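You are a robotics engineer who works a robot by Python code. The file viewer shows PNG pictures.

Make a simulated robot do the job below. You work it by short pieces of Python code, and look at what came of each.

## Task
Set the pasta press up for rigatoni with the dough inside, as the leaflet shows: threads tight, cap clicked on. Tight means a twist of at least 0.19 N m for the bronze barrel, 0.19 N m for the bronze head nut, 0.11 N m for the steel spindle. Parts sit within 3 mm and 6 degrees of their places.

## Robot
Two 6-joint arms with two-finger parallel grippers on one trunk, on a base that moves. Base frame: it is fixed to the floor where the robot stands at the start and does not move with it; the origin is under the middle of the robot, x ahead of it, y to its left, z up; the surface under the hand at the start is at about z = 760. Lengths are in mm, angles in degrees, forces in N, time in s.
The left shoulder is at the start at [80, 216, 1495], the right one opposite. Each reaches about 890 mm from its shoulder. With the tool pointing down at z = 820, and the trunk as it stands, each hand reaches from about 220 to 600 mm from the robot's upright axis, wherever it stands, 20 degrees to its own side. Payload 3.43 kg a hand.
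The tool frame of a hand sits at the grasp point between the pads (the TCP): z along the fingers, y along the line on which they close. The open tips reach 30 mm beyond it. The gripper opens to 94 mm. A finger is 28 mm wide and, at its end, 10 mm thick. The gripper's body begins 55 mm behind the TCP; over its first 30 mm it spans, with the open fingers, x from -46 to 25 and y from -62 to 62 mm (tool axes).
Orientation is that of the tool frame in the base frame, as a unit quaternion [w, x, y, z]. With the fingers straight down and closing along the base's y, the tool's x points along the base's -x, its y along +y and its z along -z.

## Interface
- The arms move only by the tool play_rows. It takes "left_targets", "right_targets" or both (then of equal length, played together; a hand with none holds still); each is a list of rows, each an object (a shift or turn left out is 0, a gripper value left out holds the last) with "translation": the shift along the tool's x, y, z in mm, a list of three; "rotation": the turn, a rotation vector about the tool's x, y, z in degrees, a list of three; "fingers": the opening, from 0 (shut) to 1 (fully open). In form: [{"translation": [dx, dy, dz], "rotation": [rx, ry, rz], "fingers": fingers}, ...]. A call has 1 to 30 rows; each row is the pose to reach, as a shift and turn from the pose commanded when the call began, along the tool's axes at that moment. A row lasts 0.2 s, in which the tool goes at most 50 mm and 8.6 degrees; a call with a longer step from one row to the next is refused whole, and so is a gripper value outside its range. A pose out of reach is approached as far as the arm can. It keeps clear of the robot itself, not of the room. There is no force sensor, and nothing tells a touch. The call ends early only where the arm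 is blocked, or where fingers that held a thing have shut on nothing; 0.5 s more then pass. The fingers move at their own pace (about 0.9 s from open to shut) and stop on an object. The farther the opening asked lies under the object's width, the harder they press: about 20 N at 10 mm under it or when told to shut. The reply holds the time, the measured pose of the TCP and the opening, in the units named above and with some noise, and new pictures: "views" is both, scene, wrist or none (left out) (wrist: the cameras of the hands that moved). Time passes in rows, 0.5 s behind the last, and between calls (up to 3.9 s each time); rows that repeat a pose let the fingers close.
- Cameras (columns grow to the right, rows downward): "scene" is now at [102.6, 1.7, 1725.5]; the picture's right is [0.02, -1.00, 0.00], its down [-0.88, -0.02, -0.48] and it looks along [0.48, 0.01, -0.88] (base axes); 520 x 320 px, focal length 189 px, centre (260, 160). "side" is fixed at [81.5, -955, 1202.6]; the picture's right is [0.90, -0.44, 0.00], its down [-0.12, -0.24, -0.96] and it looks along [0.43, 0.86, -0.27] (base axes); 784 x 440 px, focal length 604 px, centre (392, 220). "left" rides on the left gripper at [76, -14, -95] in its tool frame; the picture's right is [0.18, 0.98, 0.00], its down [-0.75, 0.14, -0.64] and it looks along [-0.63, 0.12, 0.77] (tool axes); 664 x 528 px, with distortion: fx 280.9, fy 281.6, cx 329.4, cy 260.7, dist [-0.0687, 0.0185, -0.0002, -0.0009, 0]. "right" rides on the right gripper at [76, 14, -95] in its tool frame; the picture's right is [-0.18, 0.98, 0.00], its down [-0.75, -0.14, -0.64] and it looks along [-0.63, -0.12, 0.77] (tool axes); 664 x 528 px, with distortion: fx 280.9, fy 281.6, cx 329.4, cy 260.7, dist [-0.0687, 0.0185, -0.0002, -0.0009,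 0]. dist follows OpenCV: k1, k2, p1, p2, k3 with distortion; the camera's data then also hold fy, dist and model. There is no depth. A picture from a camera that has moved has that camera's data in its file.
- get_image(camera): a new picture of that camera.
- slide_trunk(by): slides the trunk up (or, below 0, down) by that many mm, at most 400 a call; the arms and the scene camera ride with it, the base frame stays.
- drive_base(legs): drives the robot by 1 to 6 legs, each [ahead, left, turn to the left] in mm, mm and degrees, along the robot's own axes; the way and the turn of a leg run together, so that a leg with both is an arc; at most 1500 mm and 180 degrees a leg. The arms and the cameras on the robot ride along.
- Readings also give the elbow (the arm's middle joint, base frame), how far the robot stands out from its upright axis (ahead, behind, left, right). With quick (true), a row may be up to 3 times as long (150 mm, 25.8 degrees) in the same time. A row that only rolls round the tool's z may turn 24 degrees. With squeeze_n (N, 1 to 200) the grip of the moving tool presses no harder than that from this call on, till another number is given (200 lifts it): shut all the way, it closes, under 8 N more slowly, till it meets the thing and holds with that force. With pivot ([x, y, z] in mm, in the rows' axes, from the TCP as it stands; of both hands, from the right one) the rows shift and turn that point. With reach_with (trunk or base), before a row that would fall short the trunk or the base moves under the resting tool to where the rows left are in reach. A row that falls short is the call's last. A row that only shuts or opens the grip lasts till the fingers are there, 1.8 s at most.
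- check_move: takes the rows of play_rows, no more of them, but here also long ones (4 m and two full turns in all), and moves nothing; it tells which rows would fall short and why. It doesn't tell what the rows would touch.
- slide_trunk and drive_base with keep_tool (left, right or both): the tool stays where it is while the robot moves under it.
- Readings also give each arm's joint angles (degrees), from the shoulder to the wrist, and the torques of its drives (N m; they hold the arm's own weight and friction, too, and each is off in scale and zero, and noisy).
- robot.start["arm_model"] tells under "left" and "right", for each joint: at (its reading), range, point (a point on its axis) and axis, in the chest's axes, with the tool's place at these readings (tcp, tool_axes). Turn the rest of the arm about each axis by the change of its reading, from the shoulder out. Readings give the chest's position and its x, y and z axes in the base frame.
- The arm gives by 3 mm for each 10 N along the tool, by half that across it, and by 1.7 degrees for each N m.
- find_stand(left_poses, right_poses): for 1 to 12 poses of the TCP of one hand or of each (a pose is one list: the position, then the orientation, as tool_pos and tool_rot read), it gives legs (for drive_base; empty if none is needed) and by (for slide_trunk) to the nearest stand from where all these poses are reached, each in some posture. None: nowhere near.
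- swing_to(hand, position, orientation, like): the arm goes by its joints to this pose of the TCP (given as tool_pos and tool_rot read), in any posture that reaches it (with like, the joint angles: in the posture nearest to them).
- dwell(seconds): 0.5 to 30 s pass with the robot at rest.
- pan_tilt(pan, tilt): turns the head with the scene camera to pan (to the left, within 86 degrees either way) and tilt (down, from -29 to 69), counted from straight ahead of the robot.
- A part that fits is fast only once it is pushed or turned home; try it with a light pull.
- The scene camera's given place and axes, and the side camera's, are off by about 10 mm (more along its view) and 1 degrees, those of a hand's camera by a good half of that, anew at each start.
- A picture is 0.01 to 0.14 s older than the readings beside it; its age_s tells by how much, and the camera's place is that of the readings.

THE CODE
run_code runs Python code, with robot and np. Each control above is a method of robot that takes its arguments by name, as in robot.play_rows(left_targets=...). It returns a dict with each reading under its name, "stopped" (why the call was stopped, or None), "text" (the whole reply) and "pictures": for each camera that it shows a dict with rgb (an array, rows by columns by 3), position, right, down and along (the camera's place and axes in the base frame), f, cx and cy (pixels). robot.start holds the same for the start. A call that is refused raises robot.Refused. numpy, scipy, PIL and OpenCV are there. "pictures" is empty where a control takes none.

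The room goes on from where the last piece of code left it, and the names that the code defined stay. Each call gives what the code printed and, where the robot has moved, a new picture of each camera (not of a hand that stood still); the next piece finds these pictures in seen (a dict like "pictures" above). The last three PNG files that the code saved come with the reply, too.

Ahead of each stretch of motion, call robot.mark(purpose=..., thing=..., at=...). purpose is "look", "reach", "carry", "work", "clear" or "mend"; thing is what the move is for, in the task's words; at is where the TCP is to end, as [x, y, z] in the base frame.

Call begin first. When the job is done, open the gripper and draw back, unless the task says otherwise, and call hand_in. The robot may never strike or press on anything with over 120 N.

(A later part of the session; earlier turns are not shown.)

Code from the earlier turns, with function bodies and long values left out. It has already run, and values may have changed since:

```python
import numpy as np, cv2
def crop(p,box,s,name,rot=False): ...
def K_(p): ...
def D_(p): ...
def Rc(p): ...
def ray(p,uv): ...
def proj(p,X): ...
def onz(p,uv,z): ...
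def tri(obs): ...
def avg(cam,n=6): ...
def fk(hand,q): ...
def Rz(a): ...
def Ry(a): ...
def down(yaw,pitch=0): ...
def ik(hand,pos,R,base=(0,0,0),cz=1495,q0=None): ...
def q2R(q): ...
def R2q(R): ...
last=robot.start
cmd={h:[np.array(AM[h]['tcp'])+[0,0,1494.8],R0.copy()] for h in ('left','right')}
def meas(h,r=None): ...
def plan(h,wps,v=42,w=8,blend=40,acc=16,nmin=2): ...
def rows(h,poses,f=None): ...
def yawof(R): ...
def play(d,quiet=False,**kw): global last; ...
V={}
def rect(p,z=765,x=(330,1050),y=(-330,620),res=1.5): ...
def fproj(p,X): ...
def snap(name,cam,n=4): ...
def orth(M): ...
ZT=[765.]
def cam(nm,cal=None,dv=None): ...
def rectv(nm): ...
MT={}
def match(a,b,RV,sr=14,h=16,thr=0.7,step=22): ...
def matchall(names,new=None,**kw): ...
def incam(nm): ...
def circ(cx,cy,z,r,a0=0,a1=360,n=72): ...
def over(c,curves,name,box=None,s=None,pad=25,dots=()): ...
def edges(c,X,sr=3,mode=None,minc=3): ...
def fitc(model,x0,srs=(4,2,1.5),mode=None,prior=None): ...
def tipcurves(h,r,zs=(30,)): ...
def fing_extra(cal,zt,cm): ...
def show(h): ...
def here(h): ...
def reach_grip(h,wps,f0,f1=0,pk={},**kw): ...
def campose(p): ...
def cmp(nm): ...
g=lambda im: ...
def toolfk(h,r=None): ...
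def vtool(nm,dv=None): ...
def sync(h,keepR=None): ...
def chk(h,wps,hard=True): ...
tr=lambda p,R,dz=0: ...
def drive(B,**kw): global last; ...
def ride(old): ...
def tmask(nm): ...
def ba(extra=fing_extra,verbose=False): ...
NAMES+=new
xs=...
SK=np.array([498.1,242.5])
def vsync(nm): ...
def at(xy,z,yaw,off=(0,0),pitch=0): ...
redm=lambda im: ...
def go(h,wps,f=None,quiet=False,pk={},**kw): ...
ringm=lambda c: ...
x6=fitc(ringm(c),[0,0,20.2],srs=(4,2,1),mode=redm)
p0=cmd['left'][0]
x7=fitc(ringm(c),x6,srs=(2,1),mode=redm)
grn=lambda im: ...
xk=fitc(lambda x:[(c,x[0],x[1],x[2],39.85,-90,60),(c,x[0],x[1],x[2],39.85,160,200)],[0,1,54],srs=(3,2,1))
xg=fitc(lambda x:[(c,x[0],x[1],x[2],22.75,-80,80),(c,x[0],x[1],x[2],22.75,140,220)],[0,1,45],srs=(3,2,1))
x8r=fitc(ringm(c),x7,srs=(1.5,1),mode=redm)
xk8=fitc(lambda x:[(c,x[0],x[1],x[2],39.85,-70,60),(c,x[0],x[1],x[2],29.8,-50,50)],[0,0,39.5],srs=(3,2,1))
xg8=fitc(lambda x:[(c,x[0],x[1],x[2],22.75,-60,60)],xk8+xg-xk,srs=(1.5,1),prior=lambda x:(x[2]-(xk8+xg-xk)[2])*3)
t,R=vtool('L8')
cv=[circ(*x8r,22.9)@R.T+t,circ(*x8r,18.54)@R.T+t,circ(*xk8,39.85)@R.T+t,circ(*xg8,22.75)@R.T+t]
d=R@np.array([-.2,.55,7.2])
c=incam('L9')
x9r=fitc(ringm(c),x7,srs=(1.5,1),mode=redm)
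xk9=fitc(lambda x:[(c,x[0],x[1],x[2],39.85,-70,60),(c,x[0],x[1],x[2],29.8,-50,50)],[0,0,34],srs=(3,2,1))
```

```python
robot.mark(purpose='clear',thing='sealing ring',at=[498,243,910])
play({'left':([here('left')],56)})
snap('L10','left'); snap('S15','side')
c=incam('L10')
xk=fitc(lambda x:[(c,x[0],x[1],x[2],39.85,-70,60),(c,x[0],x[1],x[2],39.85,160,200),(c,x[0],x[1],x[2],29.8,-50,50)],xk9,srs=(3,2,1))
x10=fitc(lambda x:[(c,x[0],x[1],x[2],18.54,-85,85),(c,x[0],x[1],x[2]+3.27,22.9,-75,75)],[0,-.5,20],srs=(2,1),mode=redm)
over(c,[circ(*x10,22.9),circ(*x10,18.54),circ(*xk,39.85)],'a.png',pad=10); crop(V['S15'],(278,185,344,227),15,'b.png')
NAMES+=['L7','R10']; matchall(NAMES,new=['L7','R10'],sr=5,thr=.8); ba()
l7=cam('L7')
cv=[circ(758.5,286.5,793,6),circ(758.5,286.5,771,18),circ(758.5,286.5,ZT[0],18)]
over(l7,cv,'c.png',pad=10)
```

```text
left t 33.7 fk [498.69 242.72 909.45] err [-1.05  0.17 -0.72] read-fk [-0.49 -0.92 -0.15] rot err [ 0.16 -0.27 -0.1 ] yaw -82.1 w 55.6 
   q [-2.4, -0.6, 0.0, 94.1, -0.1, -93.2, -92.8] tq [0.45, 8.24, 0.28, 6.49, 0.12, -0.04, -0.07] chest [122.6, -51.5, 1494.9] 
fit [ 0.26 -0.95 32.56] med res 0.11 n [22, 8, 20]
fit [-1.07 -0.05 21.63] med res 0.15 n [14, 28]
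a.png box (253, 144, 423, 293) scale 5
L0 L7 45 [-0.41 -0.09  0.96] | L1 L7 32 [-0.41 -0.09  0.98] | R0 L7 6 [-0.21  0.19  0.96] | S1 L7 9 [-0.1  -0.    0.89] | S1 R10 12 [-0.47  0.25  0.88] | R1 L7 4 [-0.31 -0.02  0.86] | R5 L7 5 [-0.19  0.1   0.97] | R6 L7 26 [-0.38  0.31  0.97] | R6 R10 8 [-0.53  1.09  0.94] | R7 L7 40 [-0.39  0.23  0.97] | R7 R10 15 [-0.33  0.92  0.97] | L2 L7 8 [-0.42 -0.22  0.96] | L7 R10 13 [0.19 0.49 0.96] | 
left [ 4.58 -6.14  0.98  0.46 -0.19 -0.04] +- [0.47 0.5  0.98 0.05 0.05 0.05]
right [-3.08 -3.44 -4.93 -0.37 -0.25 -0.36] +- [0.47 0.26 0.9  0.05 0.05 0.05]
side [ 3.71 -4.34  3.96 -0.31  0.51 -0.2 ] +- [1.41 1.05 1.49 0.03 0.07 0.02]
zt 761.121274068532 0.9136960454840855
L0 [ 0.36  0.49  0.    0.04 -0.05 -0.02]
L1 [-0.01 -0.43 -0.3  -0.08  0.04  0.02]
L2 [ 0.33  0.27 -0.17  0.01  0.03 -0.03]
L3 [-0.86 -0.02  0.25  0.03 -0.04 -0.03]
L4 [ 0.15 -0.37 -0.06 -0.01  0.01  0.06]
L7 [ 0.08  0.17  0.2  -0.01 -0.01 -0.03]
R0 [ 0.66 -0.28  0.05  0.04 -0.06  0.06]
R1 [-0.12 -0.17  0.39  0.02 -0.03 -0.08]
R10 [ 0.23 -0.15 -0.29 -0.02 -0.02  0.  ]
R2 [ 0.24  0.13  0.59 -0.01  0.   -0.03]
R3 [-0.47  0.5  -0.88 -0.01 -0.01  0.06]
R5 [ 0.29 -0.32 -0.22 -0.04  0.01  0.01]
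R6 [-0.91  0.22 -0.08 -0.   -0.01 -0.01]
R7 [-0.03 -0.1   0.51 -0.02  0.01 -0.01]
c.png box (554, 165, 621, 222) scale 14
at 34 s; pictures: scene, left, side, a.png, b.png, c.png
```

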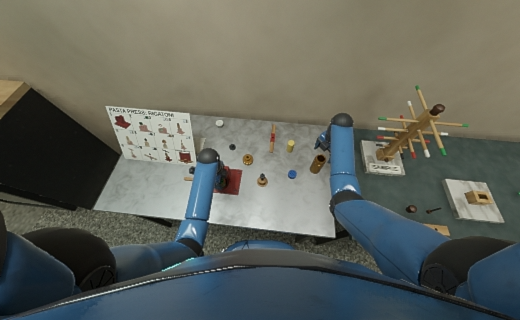

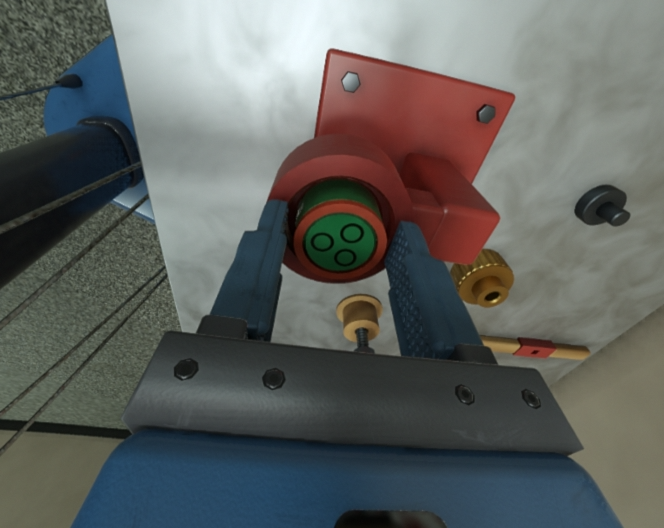

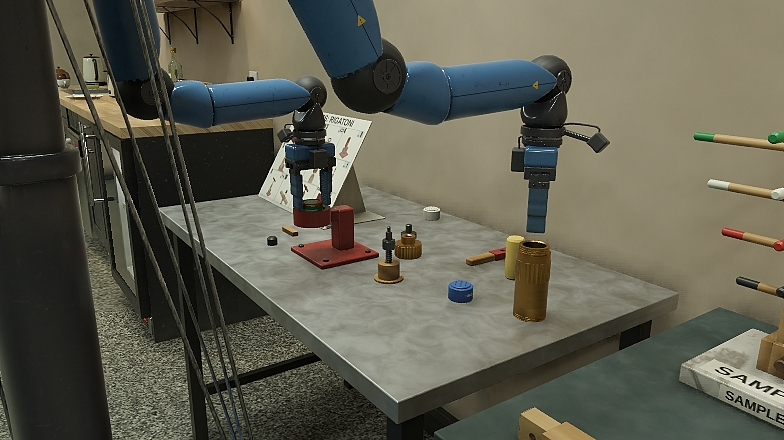

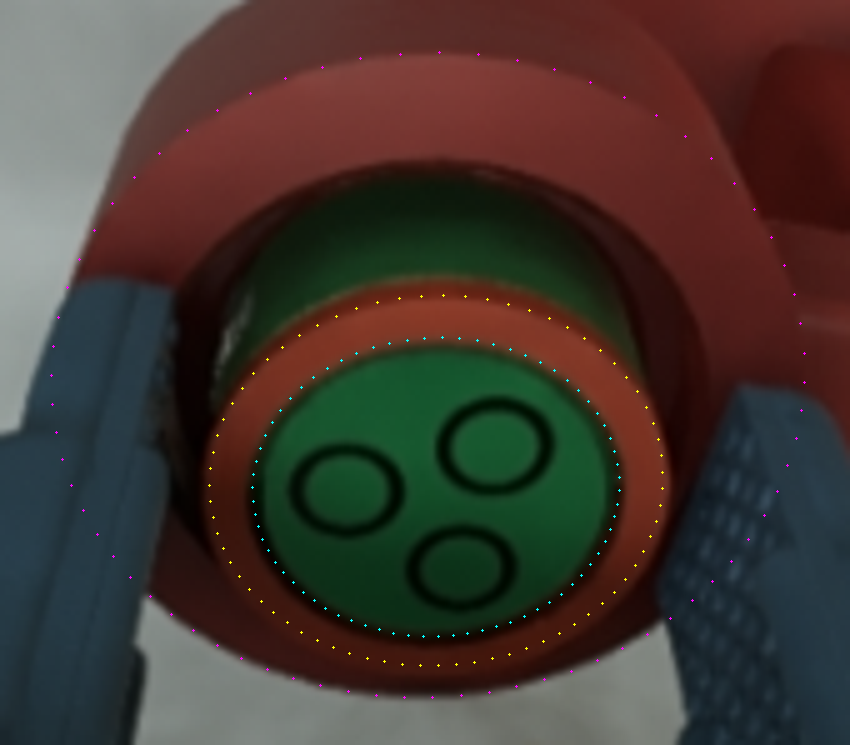

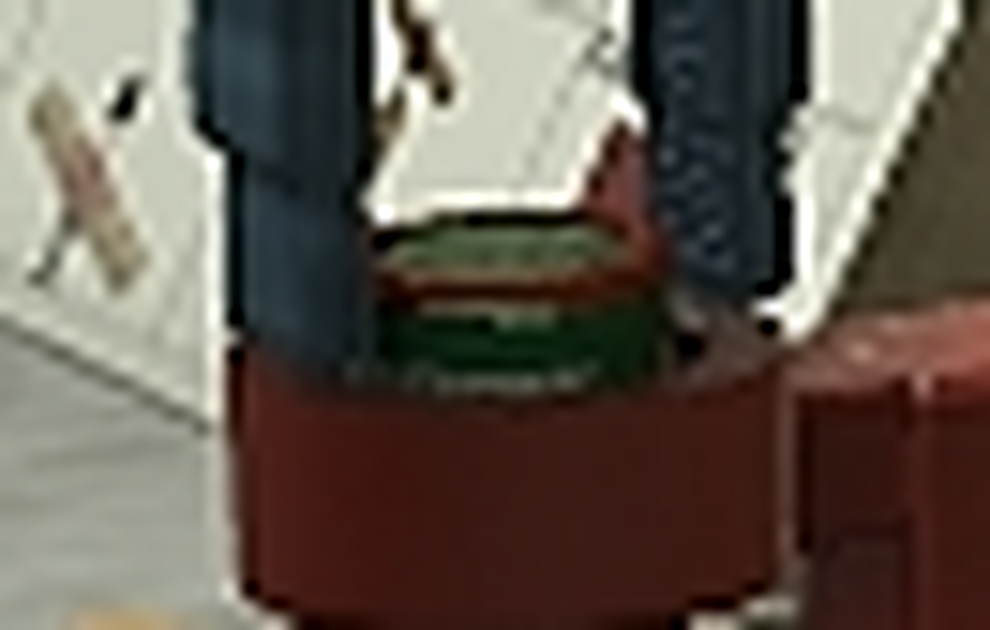

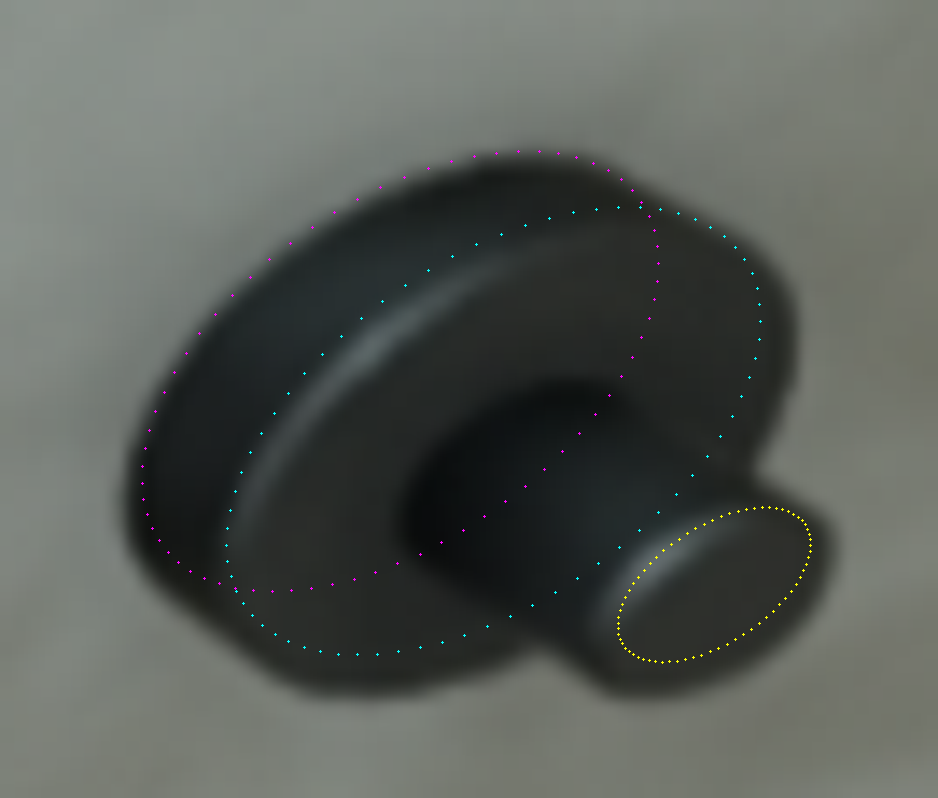

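```python
def azi(c,xy): return np.degrees(np.arctan2(c['position'][1]-xy[1],c['position'][0]-xy[0]))
def near(c,xy,z,r,h=70): a=round(azi(c,xy)); return (c,xy[0],xy[1],z,r,a-h,a+h)
def far(c,xy,z,r,h=80): a=round(azi(c,xy))+180; return (c,xy[0],xy[1],z,r,a-h,a+h)
cs=[cam(n) for n in ('L7','L0','L2','R7')]
xp=fitc(lambda x:sum([[near(c,x,ZT[0]+.5,x[2]),far(c,x,x[3],x[2],85),far(c,x,x[4],x[5])] for c in cs],[]),[759,286,19,771,793,7],srs=(2,1.5,1))
r10=cam('R10'); s1=cam('S1'); r1=cam('R1')
xb=fitc(lambda x:[far(r10,x,x[2],x[3],180),far(r10,x,x[2],x[4],70),near(r10,x,ZT[0]+1,x[5],50),far(r1,x,x[2],x[4],60),near(r1,x,ZT[0]+1,x[5]),far(s1,x,x[2],x[4]),near(s1,x,ZT[0]+1,x[5])],[736,-198,891,20,25,26.5],srs=(4,2,1))
cs=[cam(n) for n in ('R10','L0','S1')]
xo=fitc(lambda x:sum([[near(c,x,ZT[0]+.5,x[3],55),far(c,x,x[2],x[3],85)] for c in cs],[]),[824,-40,843,18],srs=(3,2,1))
cs=[cam(n) for n in ('L7','R7','R6')]
xn=fitc(lambda x:sum([[near(c,x,ZT[0]+.5,x[3],55),far(c,x,x[2],x[3],85),far(c,x,x[4],x[5],180)] for c in cs],[]),[695.5,175,788,31,806,7],srs=(3,2,1))
over(r10,[circ(*xb[:4]),circ(*xb[:3],xb[4]),circ(*xb[:2],ZT[0],xb[5]),circ(*xb[:2],xb[2]-10,27.5),circ(*xo),circ(*xo[:2],ZT[0],xo[3])],'a.png',pad=10)
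over('R7',[circ(*xn[:4]),circ(*xn[:2],ZT[0],xn[3]),circ(*xn[:2],*xn[4:]),circ(*xn[:2],xn[4],16)],'b.png',pad=10)
over('S1',[circ(*xb[:2],z,28.5) for z in (770,830,862,880)],'c.png',pad=10)
```

```text
fit [758.54 285.5   18.71 774.36 794.46   7.16] med res 0.10 n [28, 32, 32, 28, 30, 32, 28, 31, 32, 28, 29, 32]
fit [ 735.44 -198.68  890.52   21.25   24.98   28.08] med res 0.17 n [72, 28, 20, 22, 24, 27, 27]
fit [822.76 -42.1  845.71  15.94] med res 0.16 n [15, 31, 22, 34, 19, 34]
fit [695.65 172.76 791.47  29.   805.88   7.16] med res 0.12 n [18, 27, 72, 22, 24, 67, 22, 22, 70]
a.png box (124, 82, 390, 252) scale 3
b.png box (98, 159, 189, 241) scale 10
c.png box (502, 235, 561, 327) scale 10
at 34 s; pictures: a.png, b.png, c.png
```

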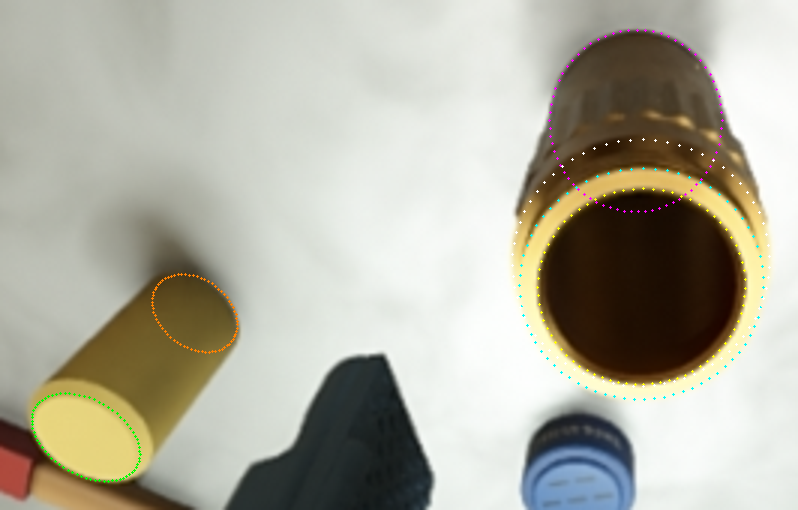

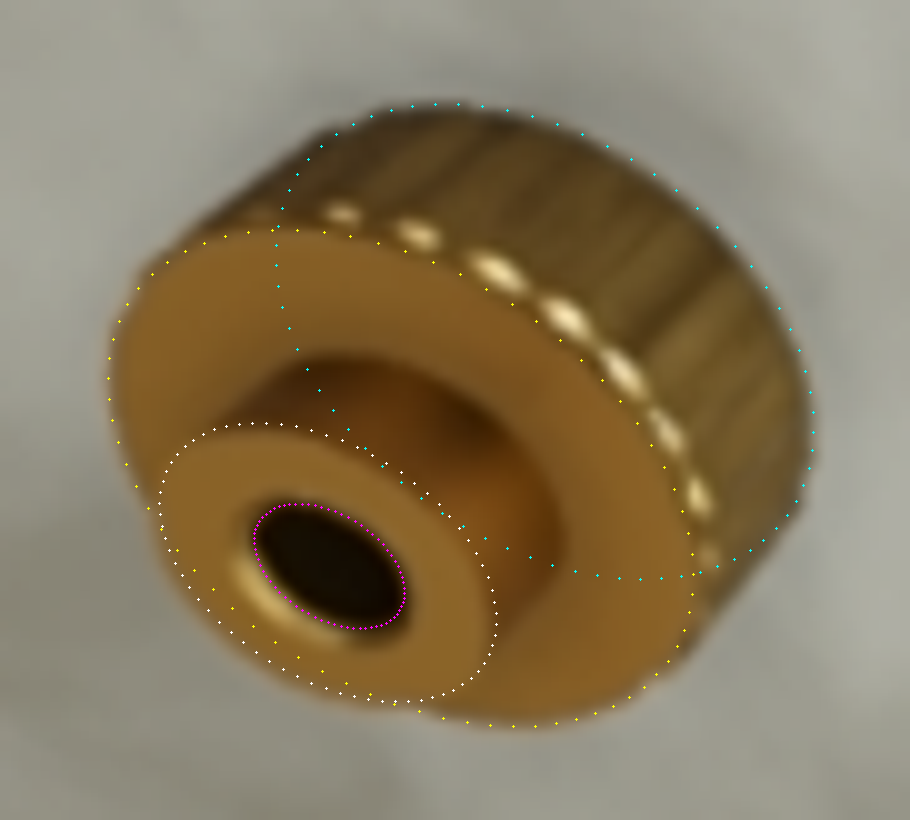

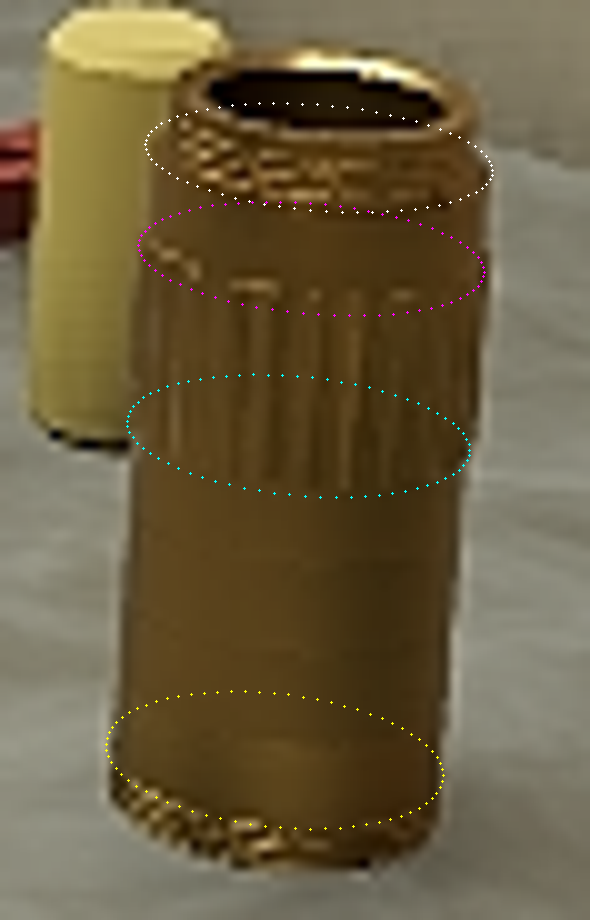

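```python
def slide(by,**kw):
    global last
    old=last; keep={h:here(h) for h in cmd if kw.get('keep_tool') in (h,'both')}
    last=robot.slide_trunk(by=float(by),**kw); ride(old)
    for h in keep: cmd[h]=list(keep[h])
    if last['stopped']: print(last['text']); raise RuntimeError('stopped')
def atp(P,pt,yaw,pitch):
    R=down(yaw,pitch); return (np.array(P,float)-R@np.array(pt,float),R)
def up(e,dz): return (e[0]+[0,0,dz],e[1])
sync('left')
gp=atp((*xp[:2],787),(2,0,21),10,22)
print(ik('left',*gp,base=(122.6,-51.5,13.2),cz=1400), vtool('R10')[0])
chk('left',[up(gp,130),up(gp,95)])
robot.mark(purpose='reach',thing='piston',at=gp[0].round().tolist())
go('left',[up(here('left'),55),up(gp,150),up(gp,130)],f=[56]*3+[40]*40 if False else 56,pk=dict(blend=30))
robot.mark(purpose='reach',thing='bronze barrel',at=[735,-199,860])
slide(-95)
snap('L11','left'); snap('R11','right'); snap('S16','side')
l11=cam('L11')
xp2=fitc(lambda x:[near(l11,x,ZT[0]+.5+x[2],xp[2]),far(l11,x,xp[3]+x[2],xp[2],85),far(l11,x,xp[4]+x[2],xp[5])],[*xp[:2],0],srs=(3,2,1),prior=lambda x:x[2]/.7)
over(l11,[circ(*xp2[:2],ZT[0]+xp2[2],xp[2]),circ(*xp2[:2],xp[3]+xp2[2],xp[2]),circ(*xp2[:2],xp[4]+xp2[2],xp[5])],'a.png')
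```

```text
(np.True_, array([ -3.,  36.,   0.,  36.,   0., -50.,  -0.]), np.float64(0.0), array([ 390.,  220., 1129.])) [ 736.27 -197.67  953.84]
left t 37.4 fk [752.28 284.55 936.75] err [-0.34  0.1  -0.47] read-fk [ 0.82 -2.95 -0.15] rot err [ 0.    0.31 -0.16] yaw 9.8 w 55.6 
   q [-2.9, 32.4, 0.0, 49.5, 0.1, -60.2, -0.4] tq [0.55, 17.66, 0.24, 6.66, 0.17, 0.55, -0.1] chest [122.7, -51.4, 1494.9] 
left t 39.1 fk [752.86 284.34 843.18] err [ 0.94 -0.72  0.46] read-fk [ 0.74 -0.34 -1.18] rot err [ 0.01  0.3  -0.26] yaw 9.7 w 55.6 
   q [-3.0, 32.6, 0.0, 49.3, 0.1, -60.2, -0.4] tq [0.35, 17.65, 0.53, 6.54, 0.14, 0.5, -0.05] chest [122.0, -50.8, 1400.4] 
right t 39.1 fk [ 736.18 -196.8   860.4 ] err [ 0.88  0.6  -0.1 ] read-fk [-0.08 -0.8  -0.9 ] rot err [ 0.12 -0.21 -0.19] yaw 139.8 w 80.6 
   q [7.8, 21.9, 0.0, 72.6, 0.1, -94.3, -134.5] tq [1.08, 15.67, -0.14, 7.26, -0.11, 0.04, -0.03] chest [122.0, -50.8, 1400.4] 
fit [756.15 285.12   1.53] med res 0.19 n [28, 25, 32]
a.png box (291, 102, 406, 230) scale 7
at 39 s; pictures: scene, right, left, side, a.png
```

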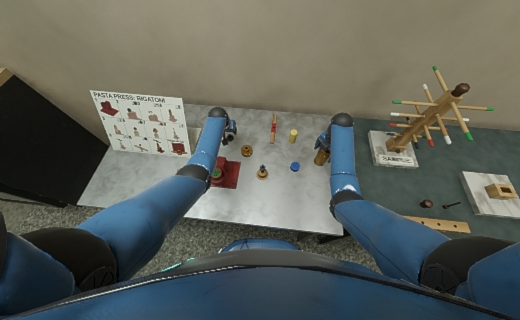

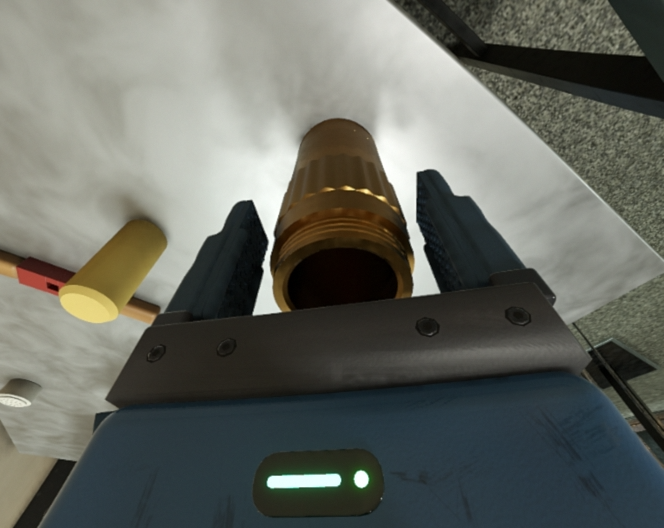

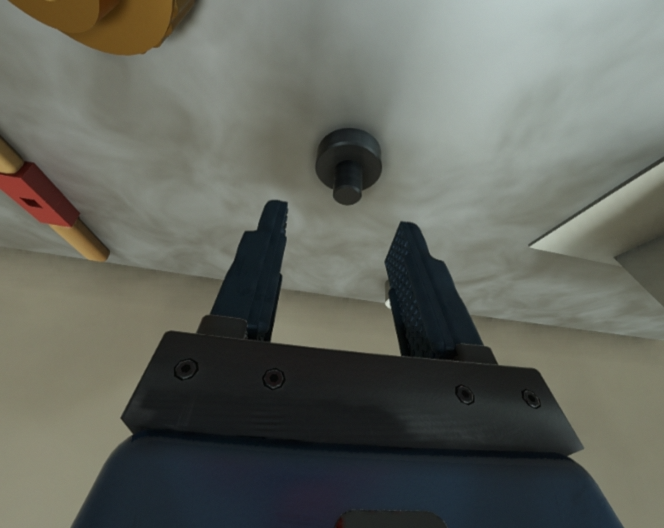

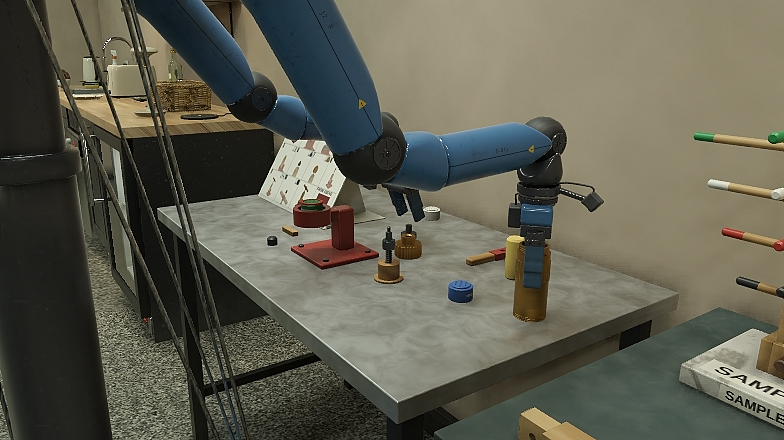

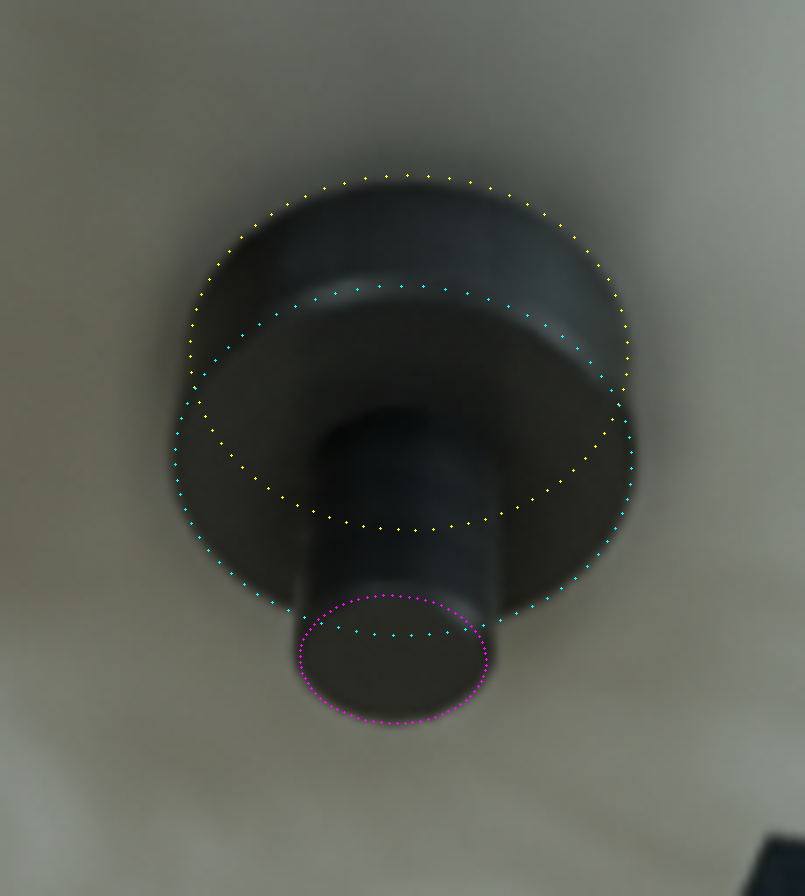

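```python
import io,contextlib
def addviews(new):
    for n in new:
        if n not in NAMES: NAMES.append(n)
    b=io.StringIO()
    with contextlib.redirect_stdout(b): matchall(NAMES,new=new,sr=5,thr=.8); ba()
    Ls=b.getvalue().split('\n'); print({n:sum(len(v[0]) for k,v in MT.items() if n in k) for n in new})
    print('\n'.join(l for l in Ls[1:] if l.split(' ')[0] in ['left','right','zt']+new))
addviews(['L11','R11'])
l11=cam('L11'); cs=[cam(n) for n in ('L7','L11','R7')]
xp=fitc(lambda x:sum([[near(c,x,ZT[0]+1,x[2]),far(c,x,x[3],x[2],85),far(c,x,x[4],x[5])] for c in cs],[]),xp,srs=(2,1.5,1))
xp2=fitc(lambda x:[near(l11,x,ZT[0]+1,xp[2]),far(l11,x,xp[3],xp[2],85),far(l11,x,xp[4],xp[5])],xp[:2],srs=(2,1))
r11=cam('R11'); r10=cam('R10'); s1=cam('S1'); r1=cam('R1')
xb=fitc(lambda x:[far(r10,x,x[2],x[4],70),near(r10,x,ZT[0]+1,x[5],50),near(r11,x,ZT[0]+1,x[5],55),far(r1,x,x[2],x[4],60),near(r1,x,ZT[0]+1,x[5]),far(s1,x,x[2],x[4]),near(s1,x,ZT[0]+1,x[5]),near(r11,x,x[2],x[3],70),near(r10,x,x[2],x[3],70)],xb,srs=(3,2,1))
t,R=vtool('R11'); print('barrel in tool',R.T@(np.r_[xb[:2],t[2]]-t), t)
over(r11,[circ(*xb[:4]),circ(*xb[:3],xb[4]),circ(*xb[:2],ZT[0]+1,xb[5]),circ(*xb[:2],xb[2]-10,28)],'a.png',pad=15)
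```

```text
{'L11': 134, 'R11': 19}
left [ 4.37 -6.44  0.68  0.46 -0.2  -0.02] +- [0.4  0.43 0.91 0.04 0.05 0.05]
right [-2.84 -3.37 -5.33 -0.36 -0.26 -0.36] +- [0.43 0.26 0.84 0.04 0.04 0.04]
zt 761.5905387127159 0.8542132960688578
L11 [ 0.4  -0.18 -0.12  0.04 -0.01 -0.  ]
R11 [ 0.87 -0.16  0.12  0.03 -0.05 -0.01]
fit [757.95 285.12  19.25 774.29 794.63   7.54] med res 0.10 n [28, 31, 32, 28, 26, 32, 28, 29, 32]
fit [757.9  285.12] med res 0.10 n [28, 26, 32]
fit [ 735.12 -198.81  891.33   21.1    24.89   28.08] med res 0.19 n [28, 20, 22, 17, 24, 28, 27, 17, 28]
barrel in tool [-0.37  1.44 -0.  ] [ 736.34 -197.95  859.96]
a.png box (252, 103, 429, 349) scale 4
at 39 s; pictures: a.png
```

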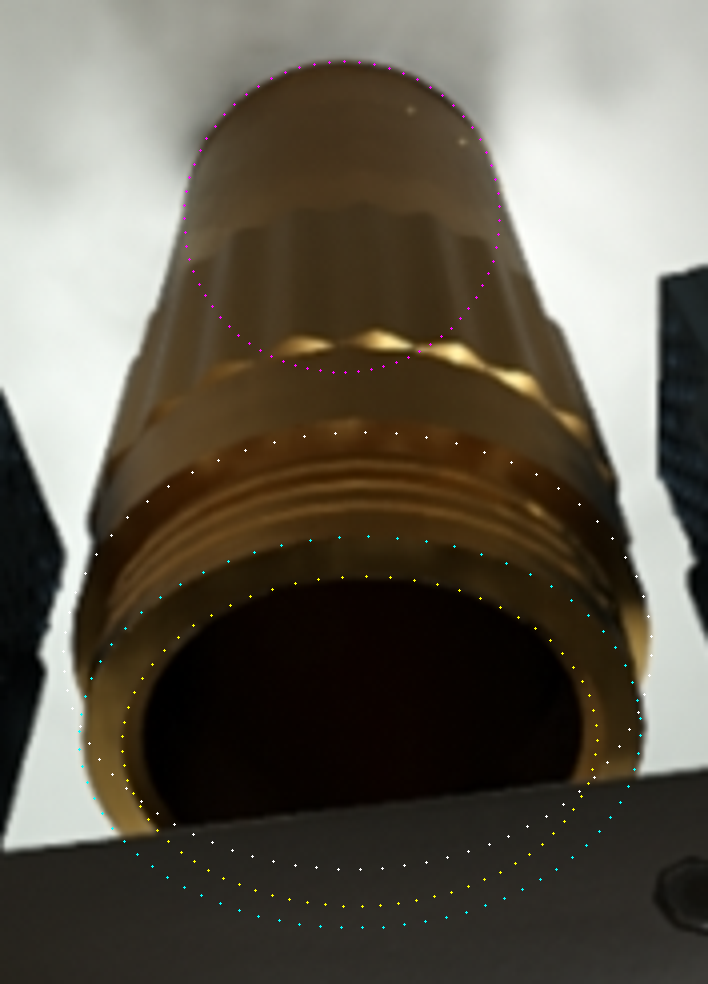

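```python
vsync('L11'); vsync('R11')
gp=atp((*xp2[:2],787.5),(2,0,21),10,22)
robot.mark(purpose='reach',thing='piston',at=gp[0].round().tolist())
chk('left',[gp])
reach_grip('left',[gp],30,0,pk=dict(v=14,acc=10),squeeze_n=6)
robot.mark(purpose='reach',thing='bronze barrel',at=[735,-199,860])
e=at(xb,860,140)
play({'right':([e,e],[68,0])},squeeze_n=7)
snap('L12','left'); snap('R12','right'); snap('S17','side')
crop(V['L12'],(240,140,440,330),5,'a.png'); crop(V['R12'],(220,90,460,330),4,'b.png')
```

```text
left t 42.3 fk [751.53 284.83 808.27] err [-0.44  0.75  0.55] read-fk [-0.03 -0.63 -1.57] rot err [ 0.03  0.1  -0.3 ] yaw 9.7 w 16.1 
   q [-2.9, 35.6, 0.0, 37.3, 0.2, -51.0, -0.6] tq [0.5, 16.99, 0.35, 6.35, 0.12, 0.44, -0.05] chest [122.1, -50.9, 1400.4] 
right t 44.5 fk [ 735.18 -196.88  859.49] err [ 0.06  1.92 -0.51] read-fk [ 0.02 -2.62 -0.19] rot err [ 0.11 -0.11 -0.19] yaw 139.8 w 56.3 
   q [7.8, 21.8, 0.0, 72.6, 0.1, -94.3, -134.5] tq [1.12, 15.63, -0.01, 7.01, -0.18, 0.13, -0.03] chest [122.0, -50.8, 1400.4]
at 45 s; pictures: scene, right, left, side, a.png, b.png
```

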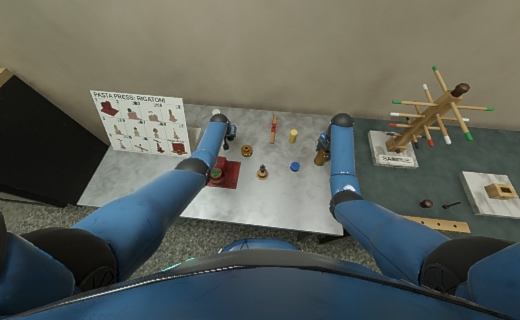

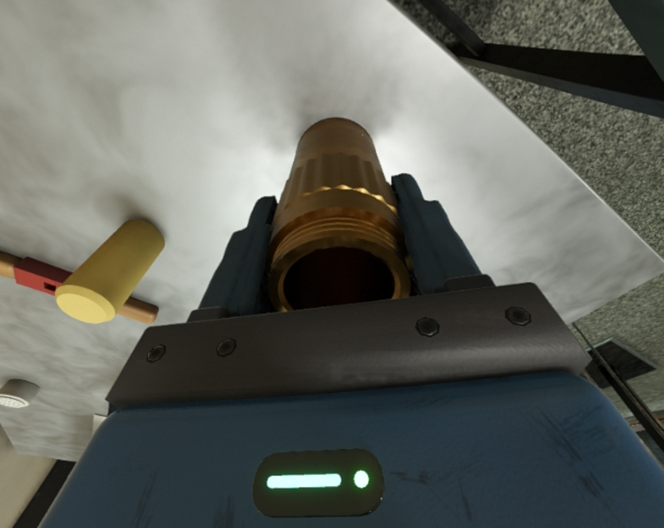

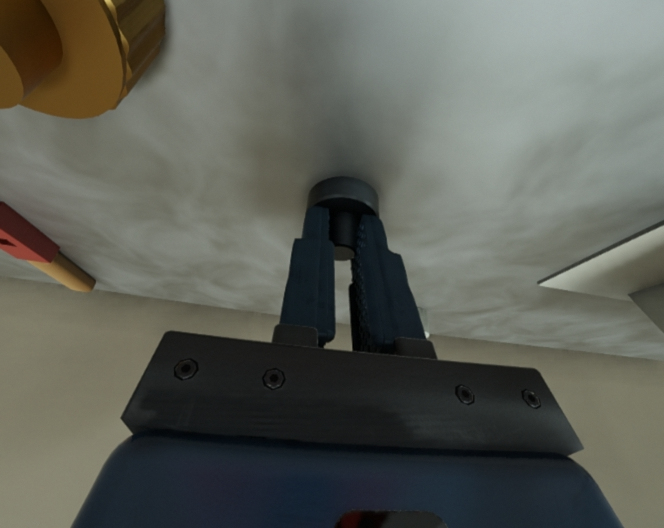

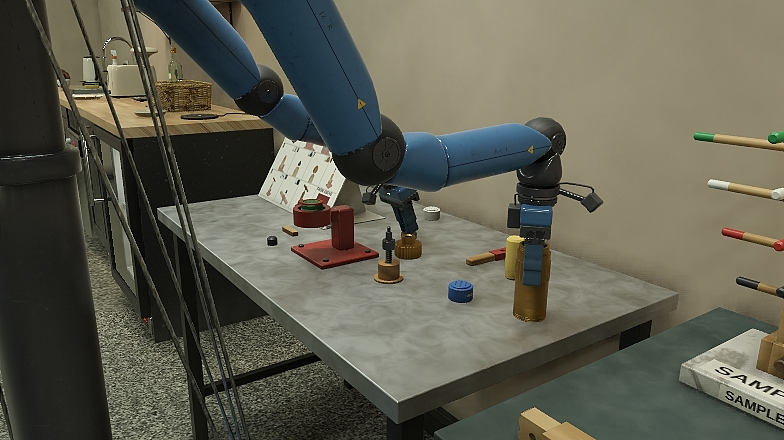

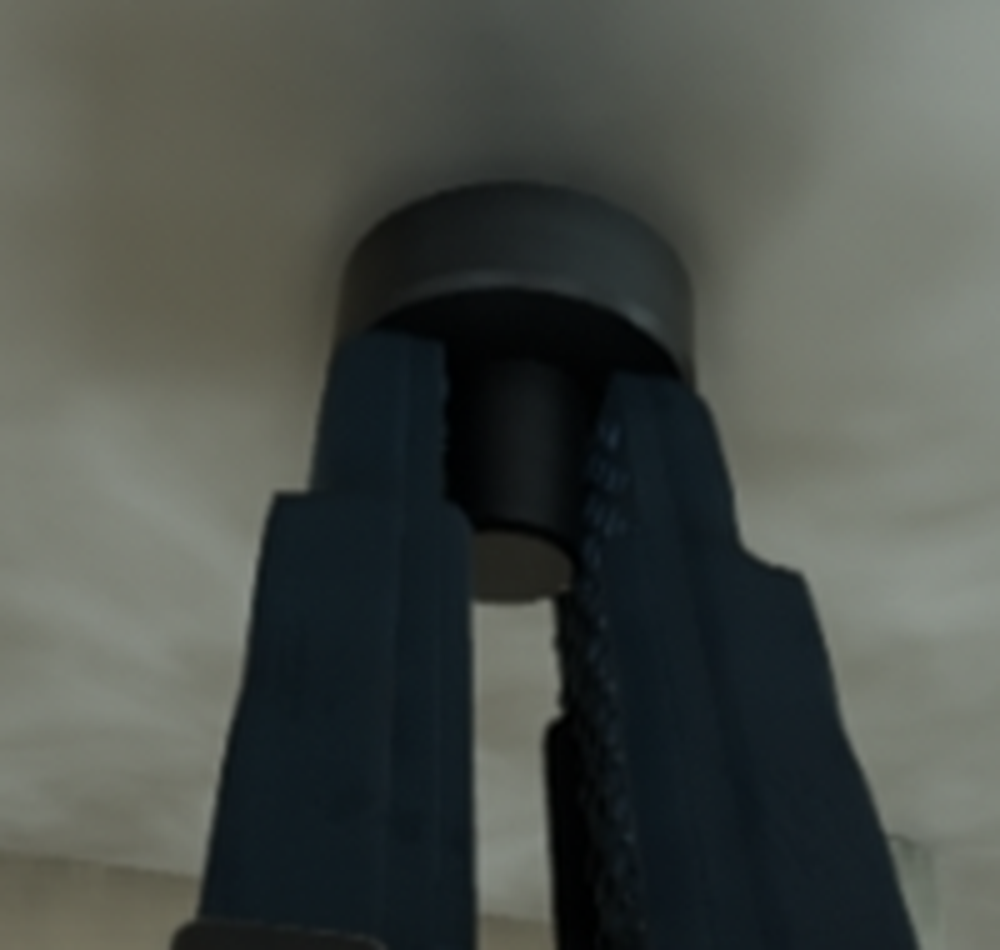

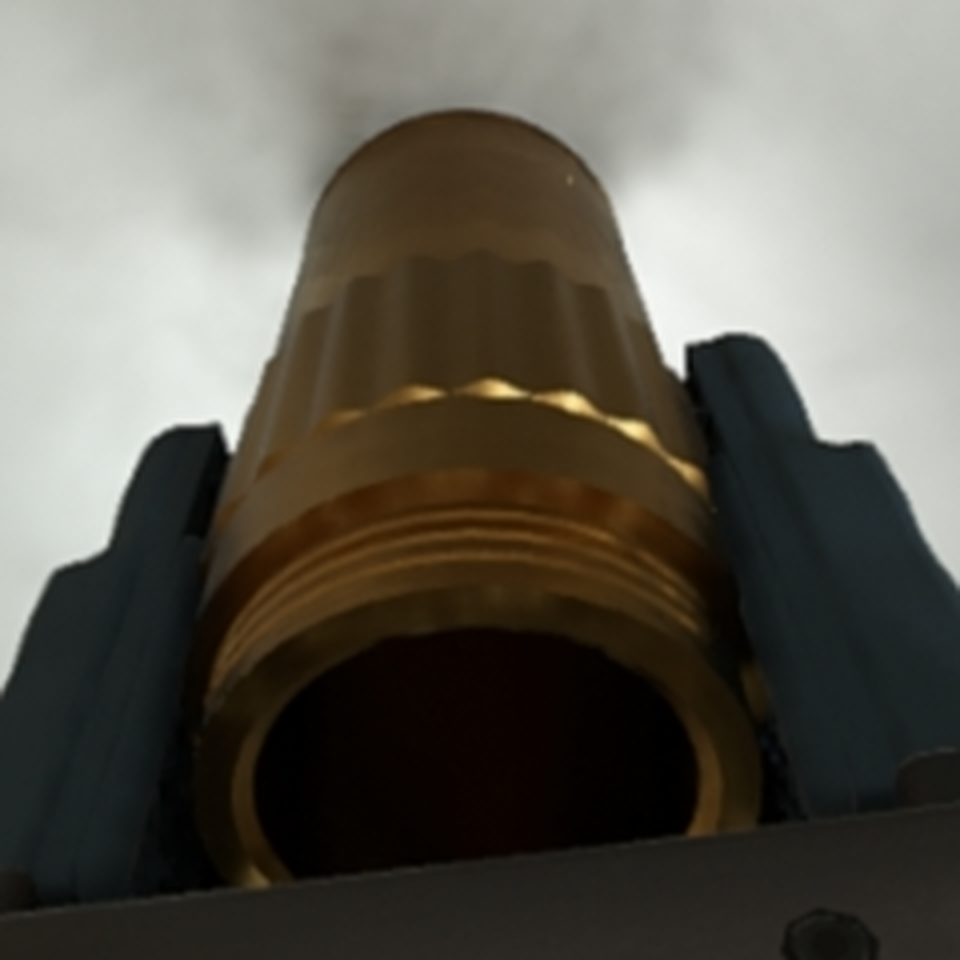

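```python
print(vtool('R12')[0],vtool('L12')[0])
c=incam('R12'); zb=vtool('R12')[0][2]-ZT[0]; print('barrel bottom in tool',zb)
barm=lambda c:(lambda x:[(c,x[0],x[1],zb-1,28.08,-45,60),(c,x[2],x[3],x[4],21.1,-70,70),(c,x[2],x[3],x[4],24.9,-70,70)])
xbh=fitc(barm(c),[0,0,0,0,-31.5],srs=(3,2,1))
wl=[((750,285,930),down(10,22)),((560,335,965),down(25,22)),((420,520,965),down(50,22))]
wr=[up(here('right'),160),at(SK,1020,226),at(SK,1003,226)]
pl=plan('left',wl,blend=60,acc=12); pr=plan('right',wr,blend=50,acc=12)
chk('left',wl)
pr=[here('right')]*5+pr; print(len(pl),len(pr))
robot.mark(purpose='carry',thing='bronze barrel',at=[498,243,970])
play({'left':(pl,None)})
chk('right',wr)
play({'right':(pr[5:],None)},squeeze_n=20)
snap('R13','right'); snap('S18','side'); snap('L13','left')
c=incam('R13'); xbh2=fitc(barm(c),xbh,srs=(2,1))
t,R=vtool('R13')
xk=fitc(lambda x:[(c,x[0],x[1],x[2],39.85,-110,-30),(c,x[0],x[1],x[2],39.85,60,110),(c,x[0],x[1],x[2],29.8,-70,70)],R.T@(np.r_[SK,877.3]-t),srs=(3,2,1))
over(c,[circ(*xk,39.85),circ(*xk,29.8),circ(*xbh2[:2],zb-1,28.08)],'a.png',pad=20)
over('S18',[circ(*SK,877.3,39.85),circ(*xbh2[:2],zb,28.08)@R.T+t],'b.png',pad=15)
```

```text
[ 734.88 -198.47  859.11] [751.6  283.84 807.71]
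barrel bottom in tool 97.5168851617783
fit [  0.72   0.66   2.06   0.81 -34.36] med res 0.19 n [21, 20, 20]
17 25
left t 48.3 fk [421.21 523.02 966.28] err [1.21 3.02 1.28] read-fk [-0.11 -0.62 -1.48] rot err [ 0.2   0.24 -0.35] yaw 49.6 w 16.1 
   q [39.2, 4.2, 0.0, 113.5, 0.7, -95.7, -2.5] tq [-0.07, 10.22, 0.28, 7.13, 0.07, 0.54, -0.01] chest [122.1, -50.6, 1400.4] 
right hand would fall short: row 1, 2, 3 (row 1: joint 5 at its end (1 is at the shoulder); short by 36.0 mm and 0.0 degrees; another posture of the arm reaches the last pose; with reach_with the robot looks for a place from which the rows are in reach)
Traceback (most recent call last):
  File "code36", line 13, in <module>
    chk('right',wr)
    ~~~^^^^^^^^^^^^
  File "code20", line 9, in chk
    if hard: raise RuntimeError('out of reach')
             ^^^^^^^^^^^^^^^^^^^^^^^^^^^^^^^^^^
RuntimeError: out of reach
at 48 s; pictures: scene, left, side
```

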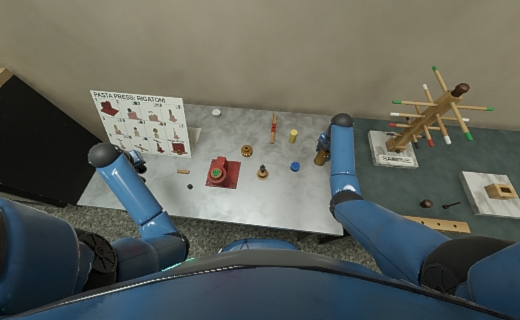

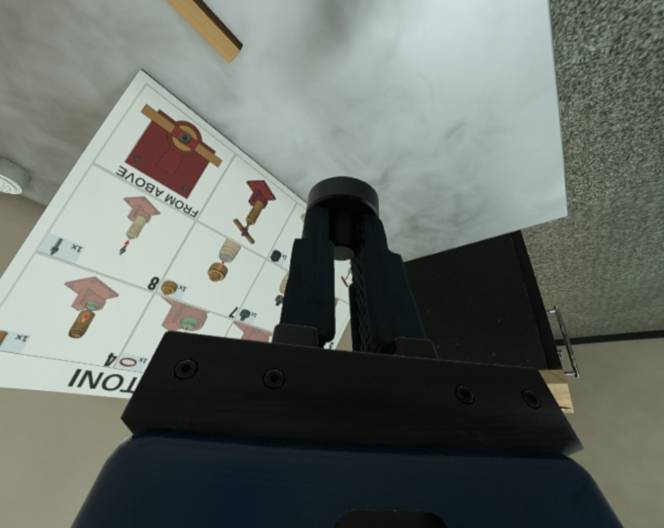

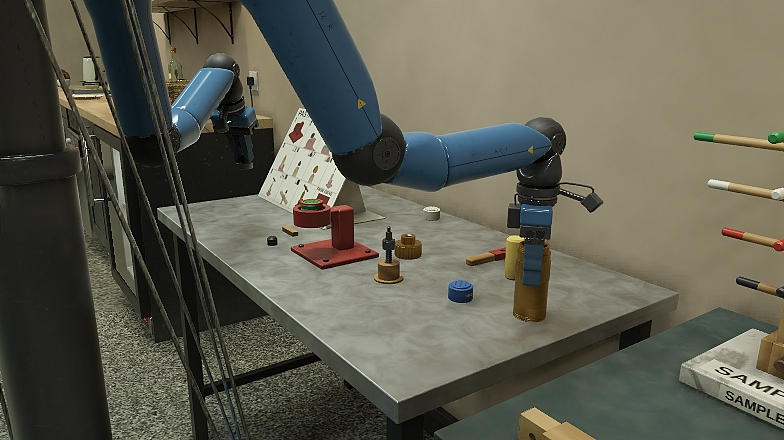

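```python
wr=[up(here('right'),105),((715,-20,992),down(172)),((630,140,1010),down(200)),at(SK,1010,226),at(SK,1000,226)]
robot.mark(purpose='carry',thing='bronze barrel',at=[498,243,970])
go('right',wr,pk=dict(blend=60,acc=12),squeeze_n=20)
snap('R13','right'); snap('S18','side'); snap('L13','left')
c=incam('R13'); xbh2=fitc(barm(c),xbh,srs=(2,1))
t,R=vtool('R13'); print(t,R.T@(np.r_[SK,877.3]-t))
xk=fitc(lambda x:[(c,x[0],x[1],x[2],39.85,-90,-70),(c,x[0],x[1],x[2],39.85,-10,100),(c,x[0],x[1],x[2],29.8,-60,70)],R.T@(np.r_[SK,877.3]-t),srs=(3,2,1))
over(c,[circ(*xk,39.85),circ(*xk,29.8),circ(*xbh2[:2],zb-1,28.08)],'a.png',pad=20)
over('S18',[circ(*SK,877.3,39.85),circ(*xbh2[:2],zb,28.08)@R.T+t],'b.png',pad=15)
```

```text
right t 53.2 fk [ 497.92  243.02 1000.21] err [-0.18  0.52  0.21] read-fk [0.78 0.28 0.09] rot err [-0.09 -0.04  0.06] yaw -133.9 w 56.1 
   q [-49.8, 34.7, 0.0, 77.1, -0.1, -111.8, -163.2] tq [1.19, 24.11, -0.06, 11.0, -0.12, -0.11, -0.04] chest [123.1, -50.4, 1399.8] 
fit [  1.97   0.55   1.96   1.06 -34.05] med res 0.14 n [18, 6, 8]
[ 497.99  243.5  1000.16] [ -0.45   0.65 122.87]
fit [ -0.43  -0.22 122.89] med res 0.10 n [8, 22, 26]
a.png box (263, 72, 405, 214) scale 7
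b.png box (278, 177, 345, 227) scale 14
at 53 s; pictures: scene, right, side, a.png, b.png
```

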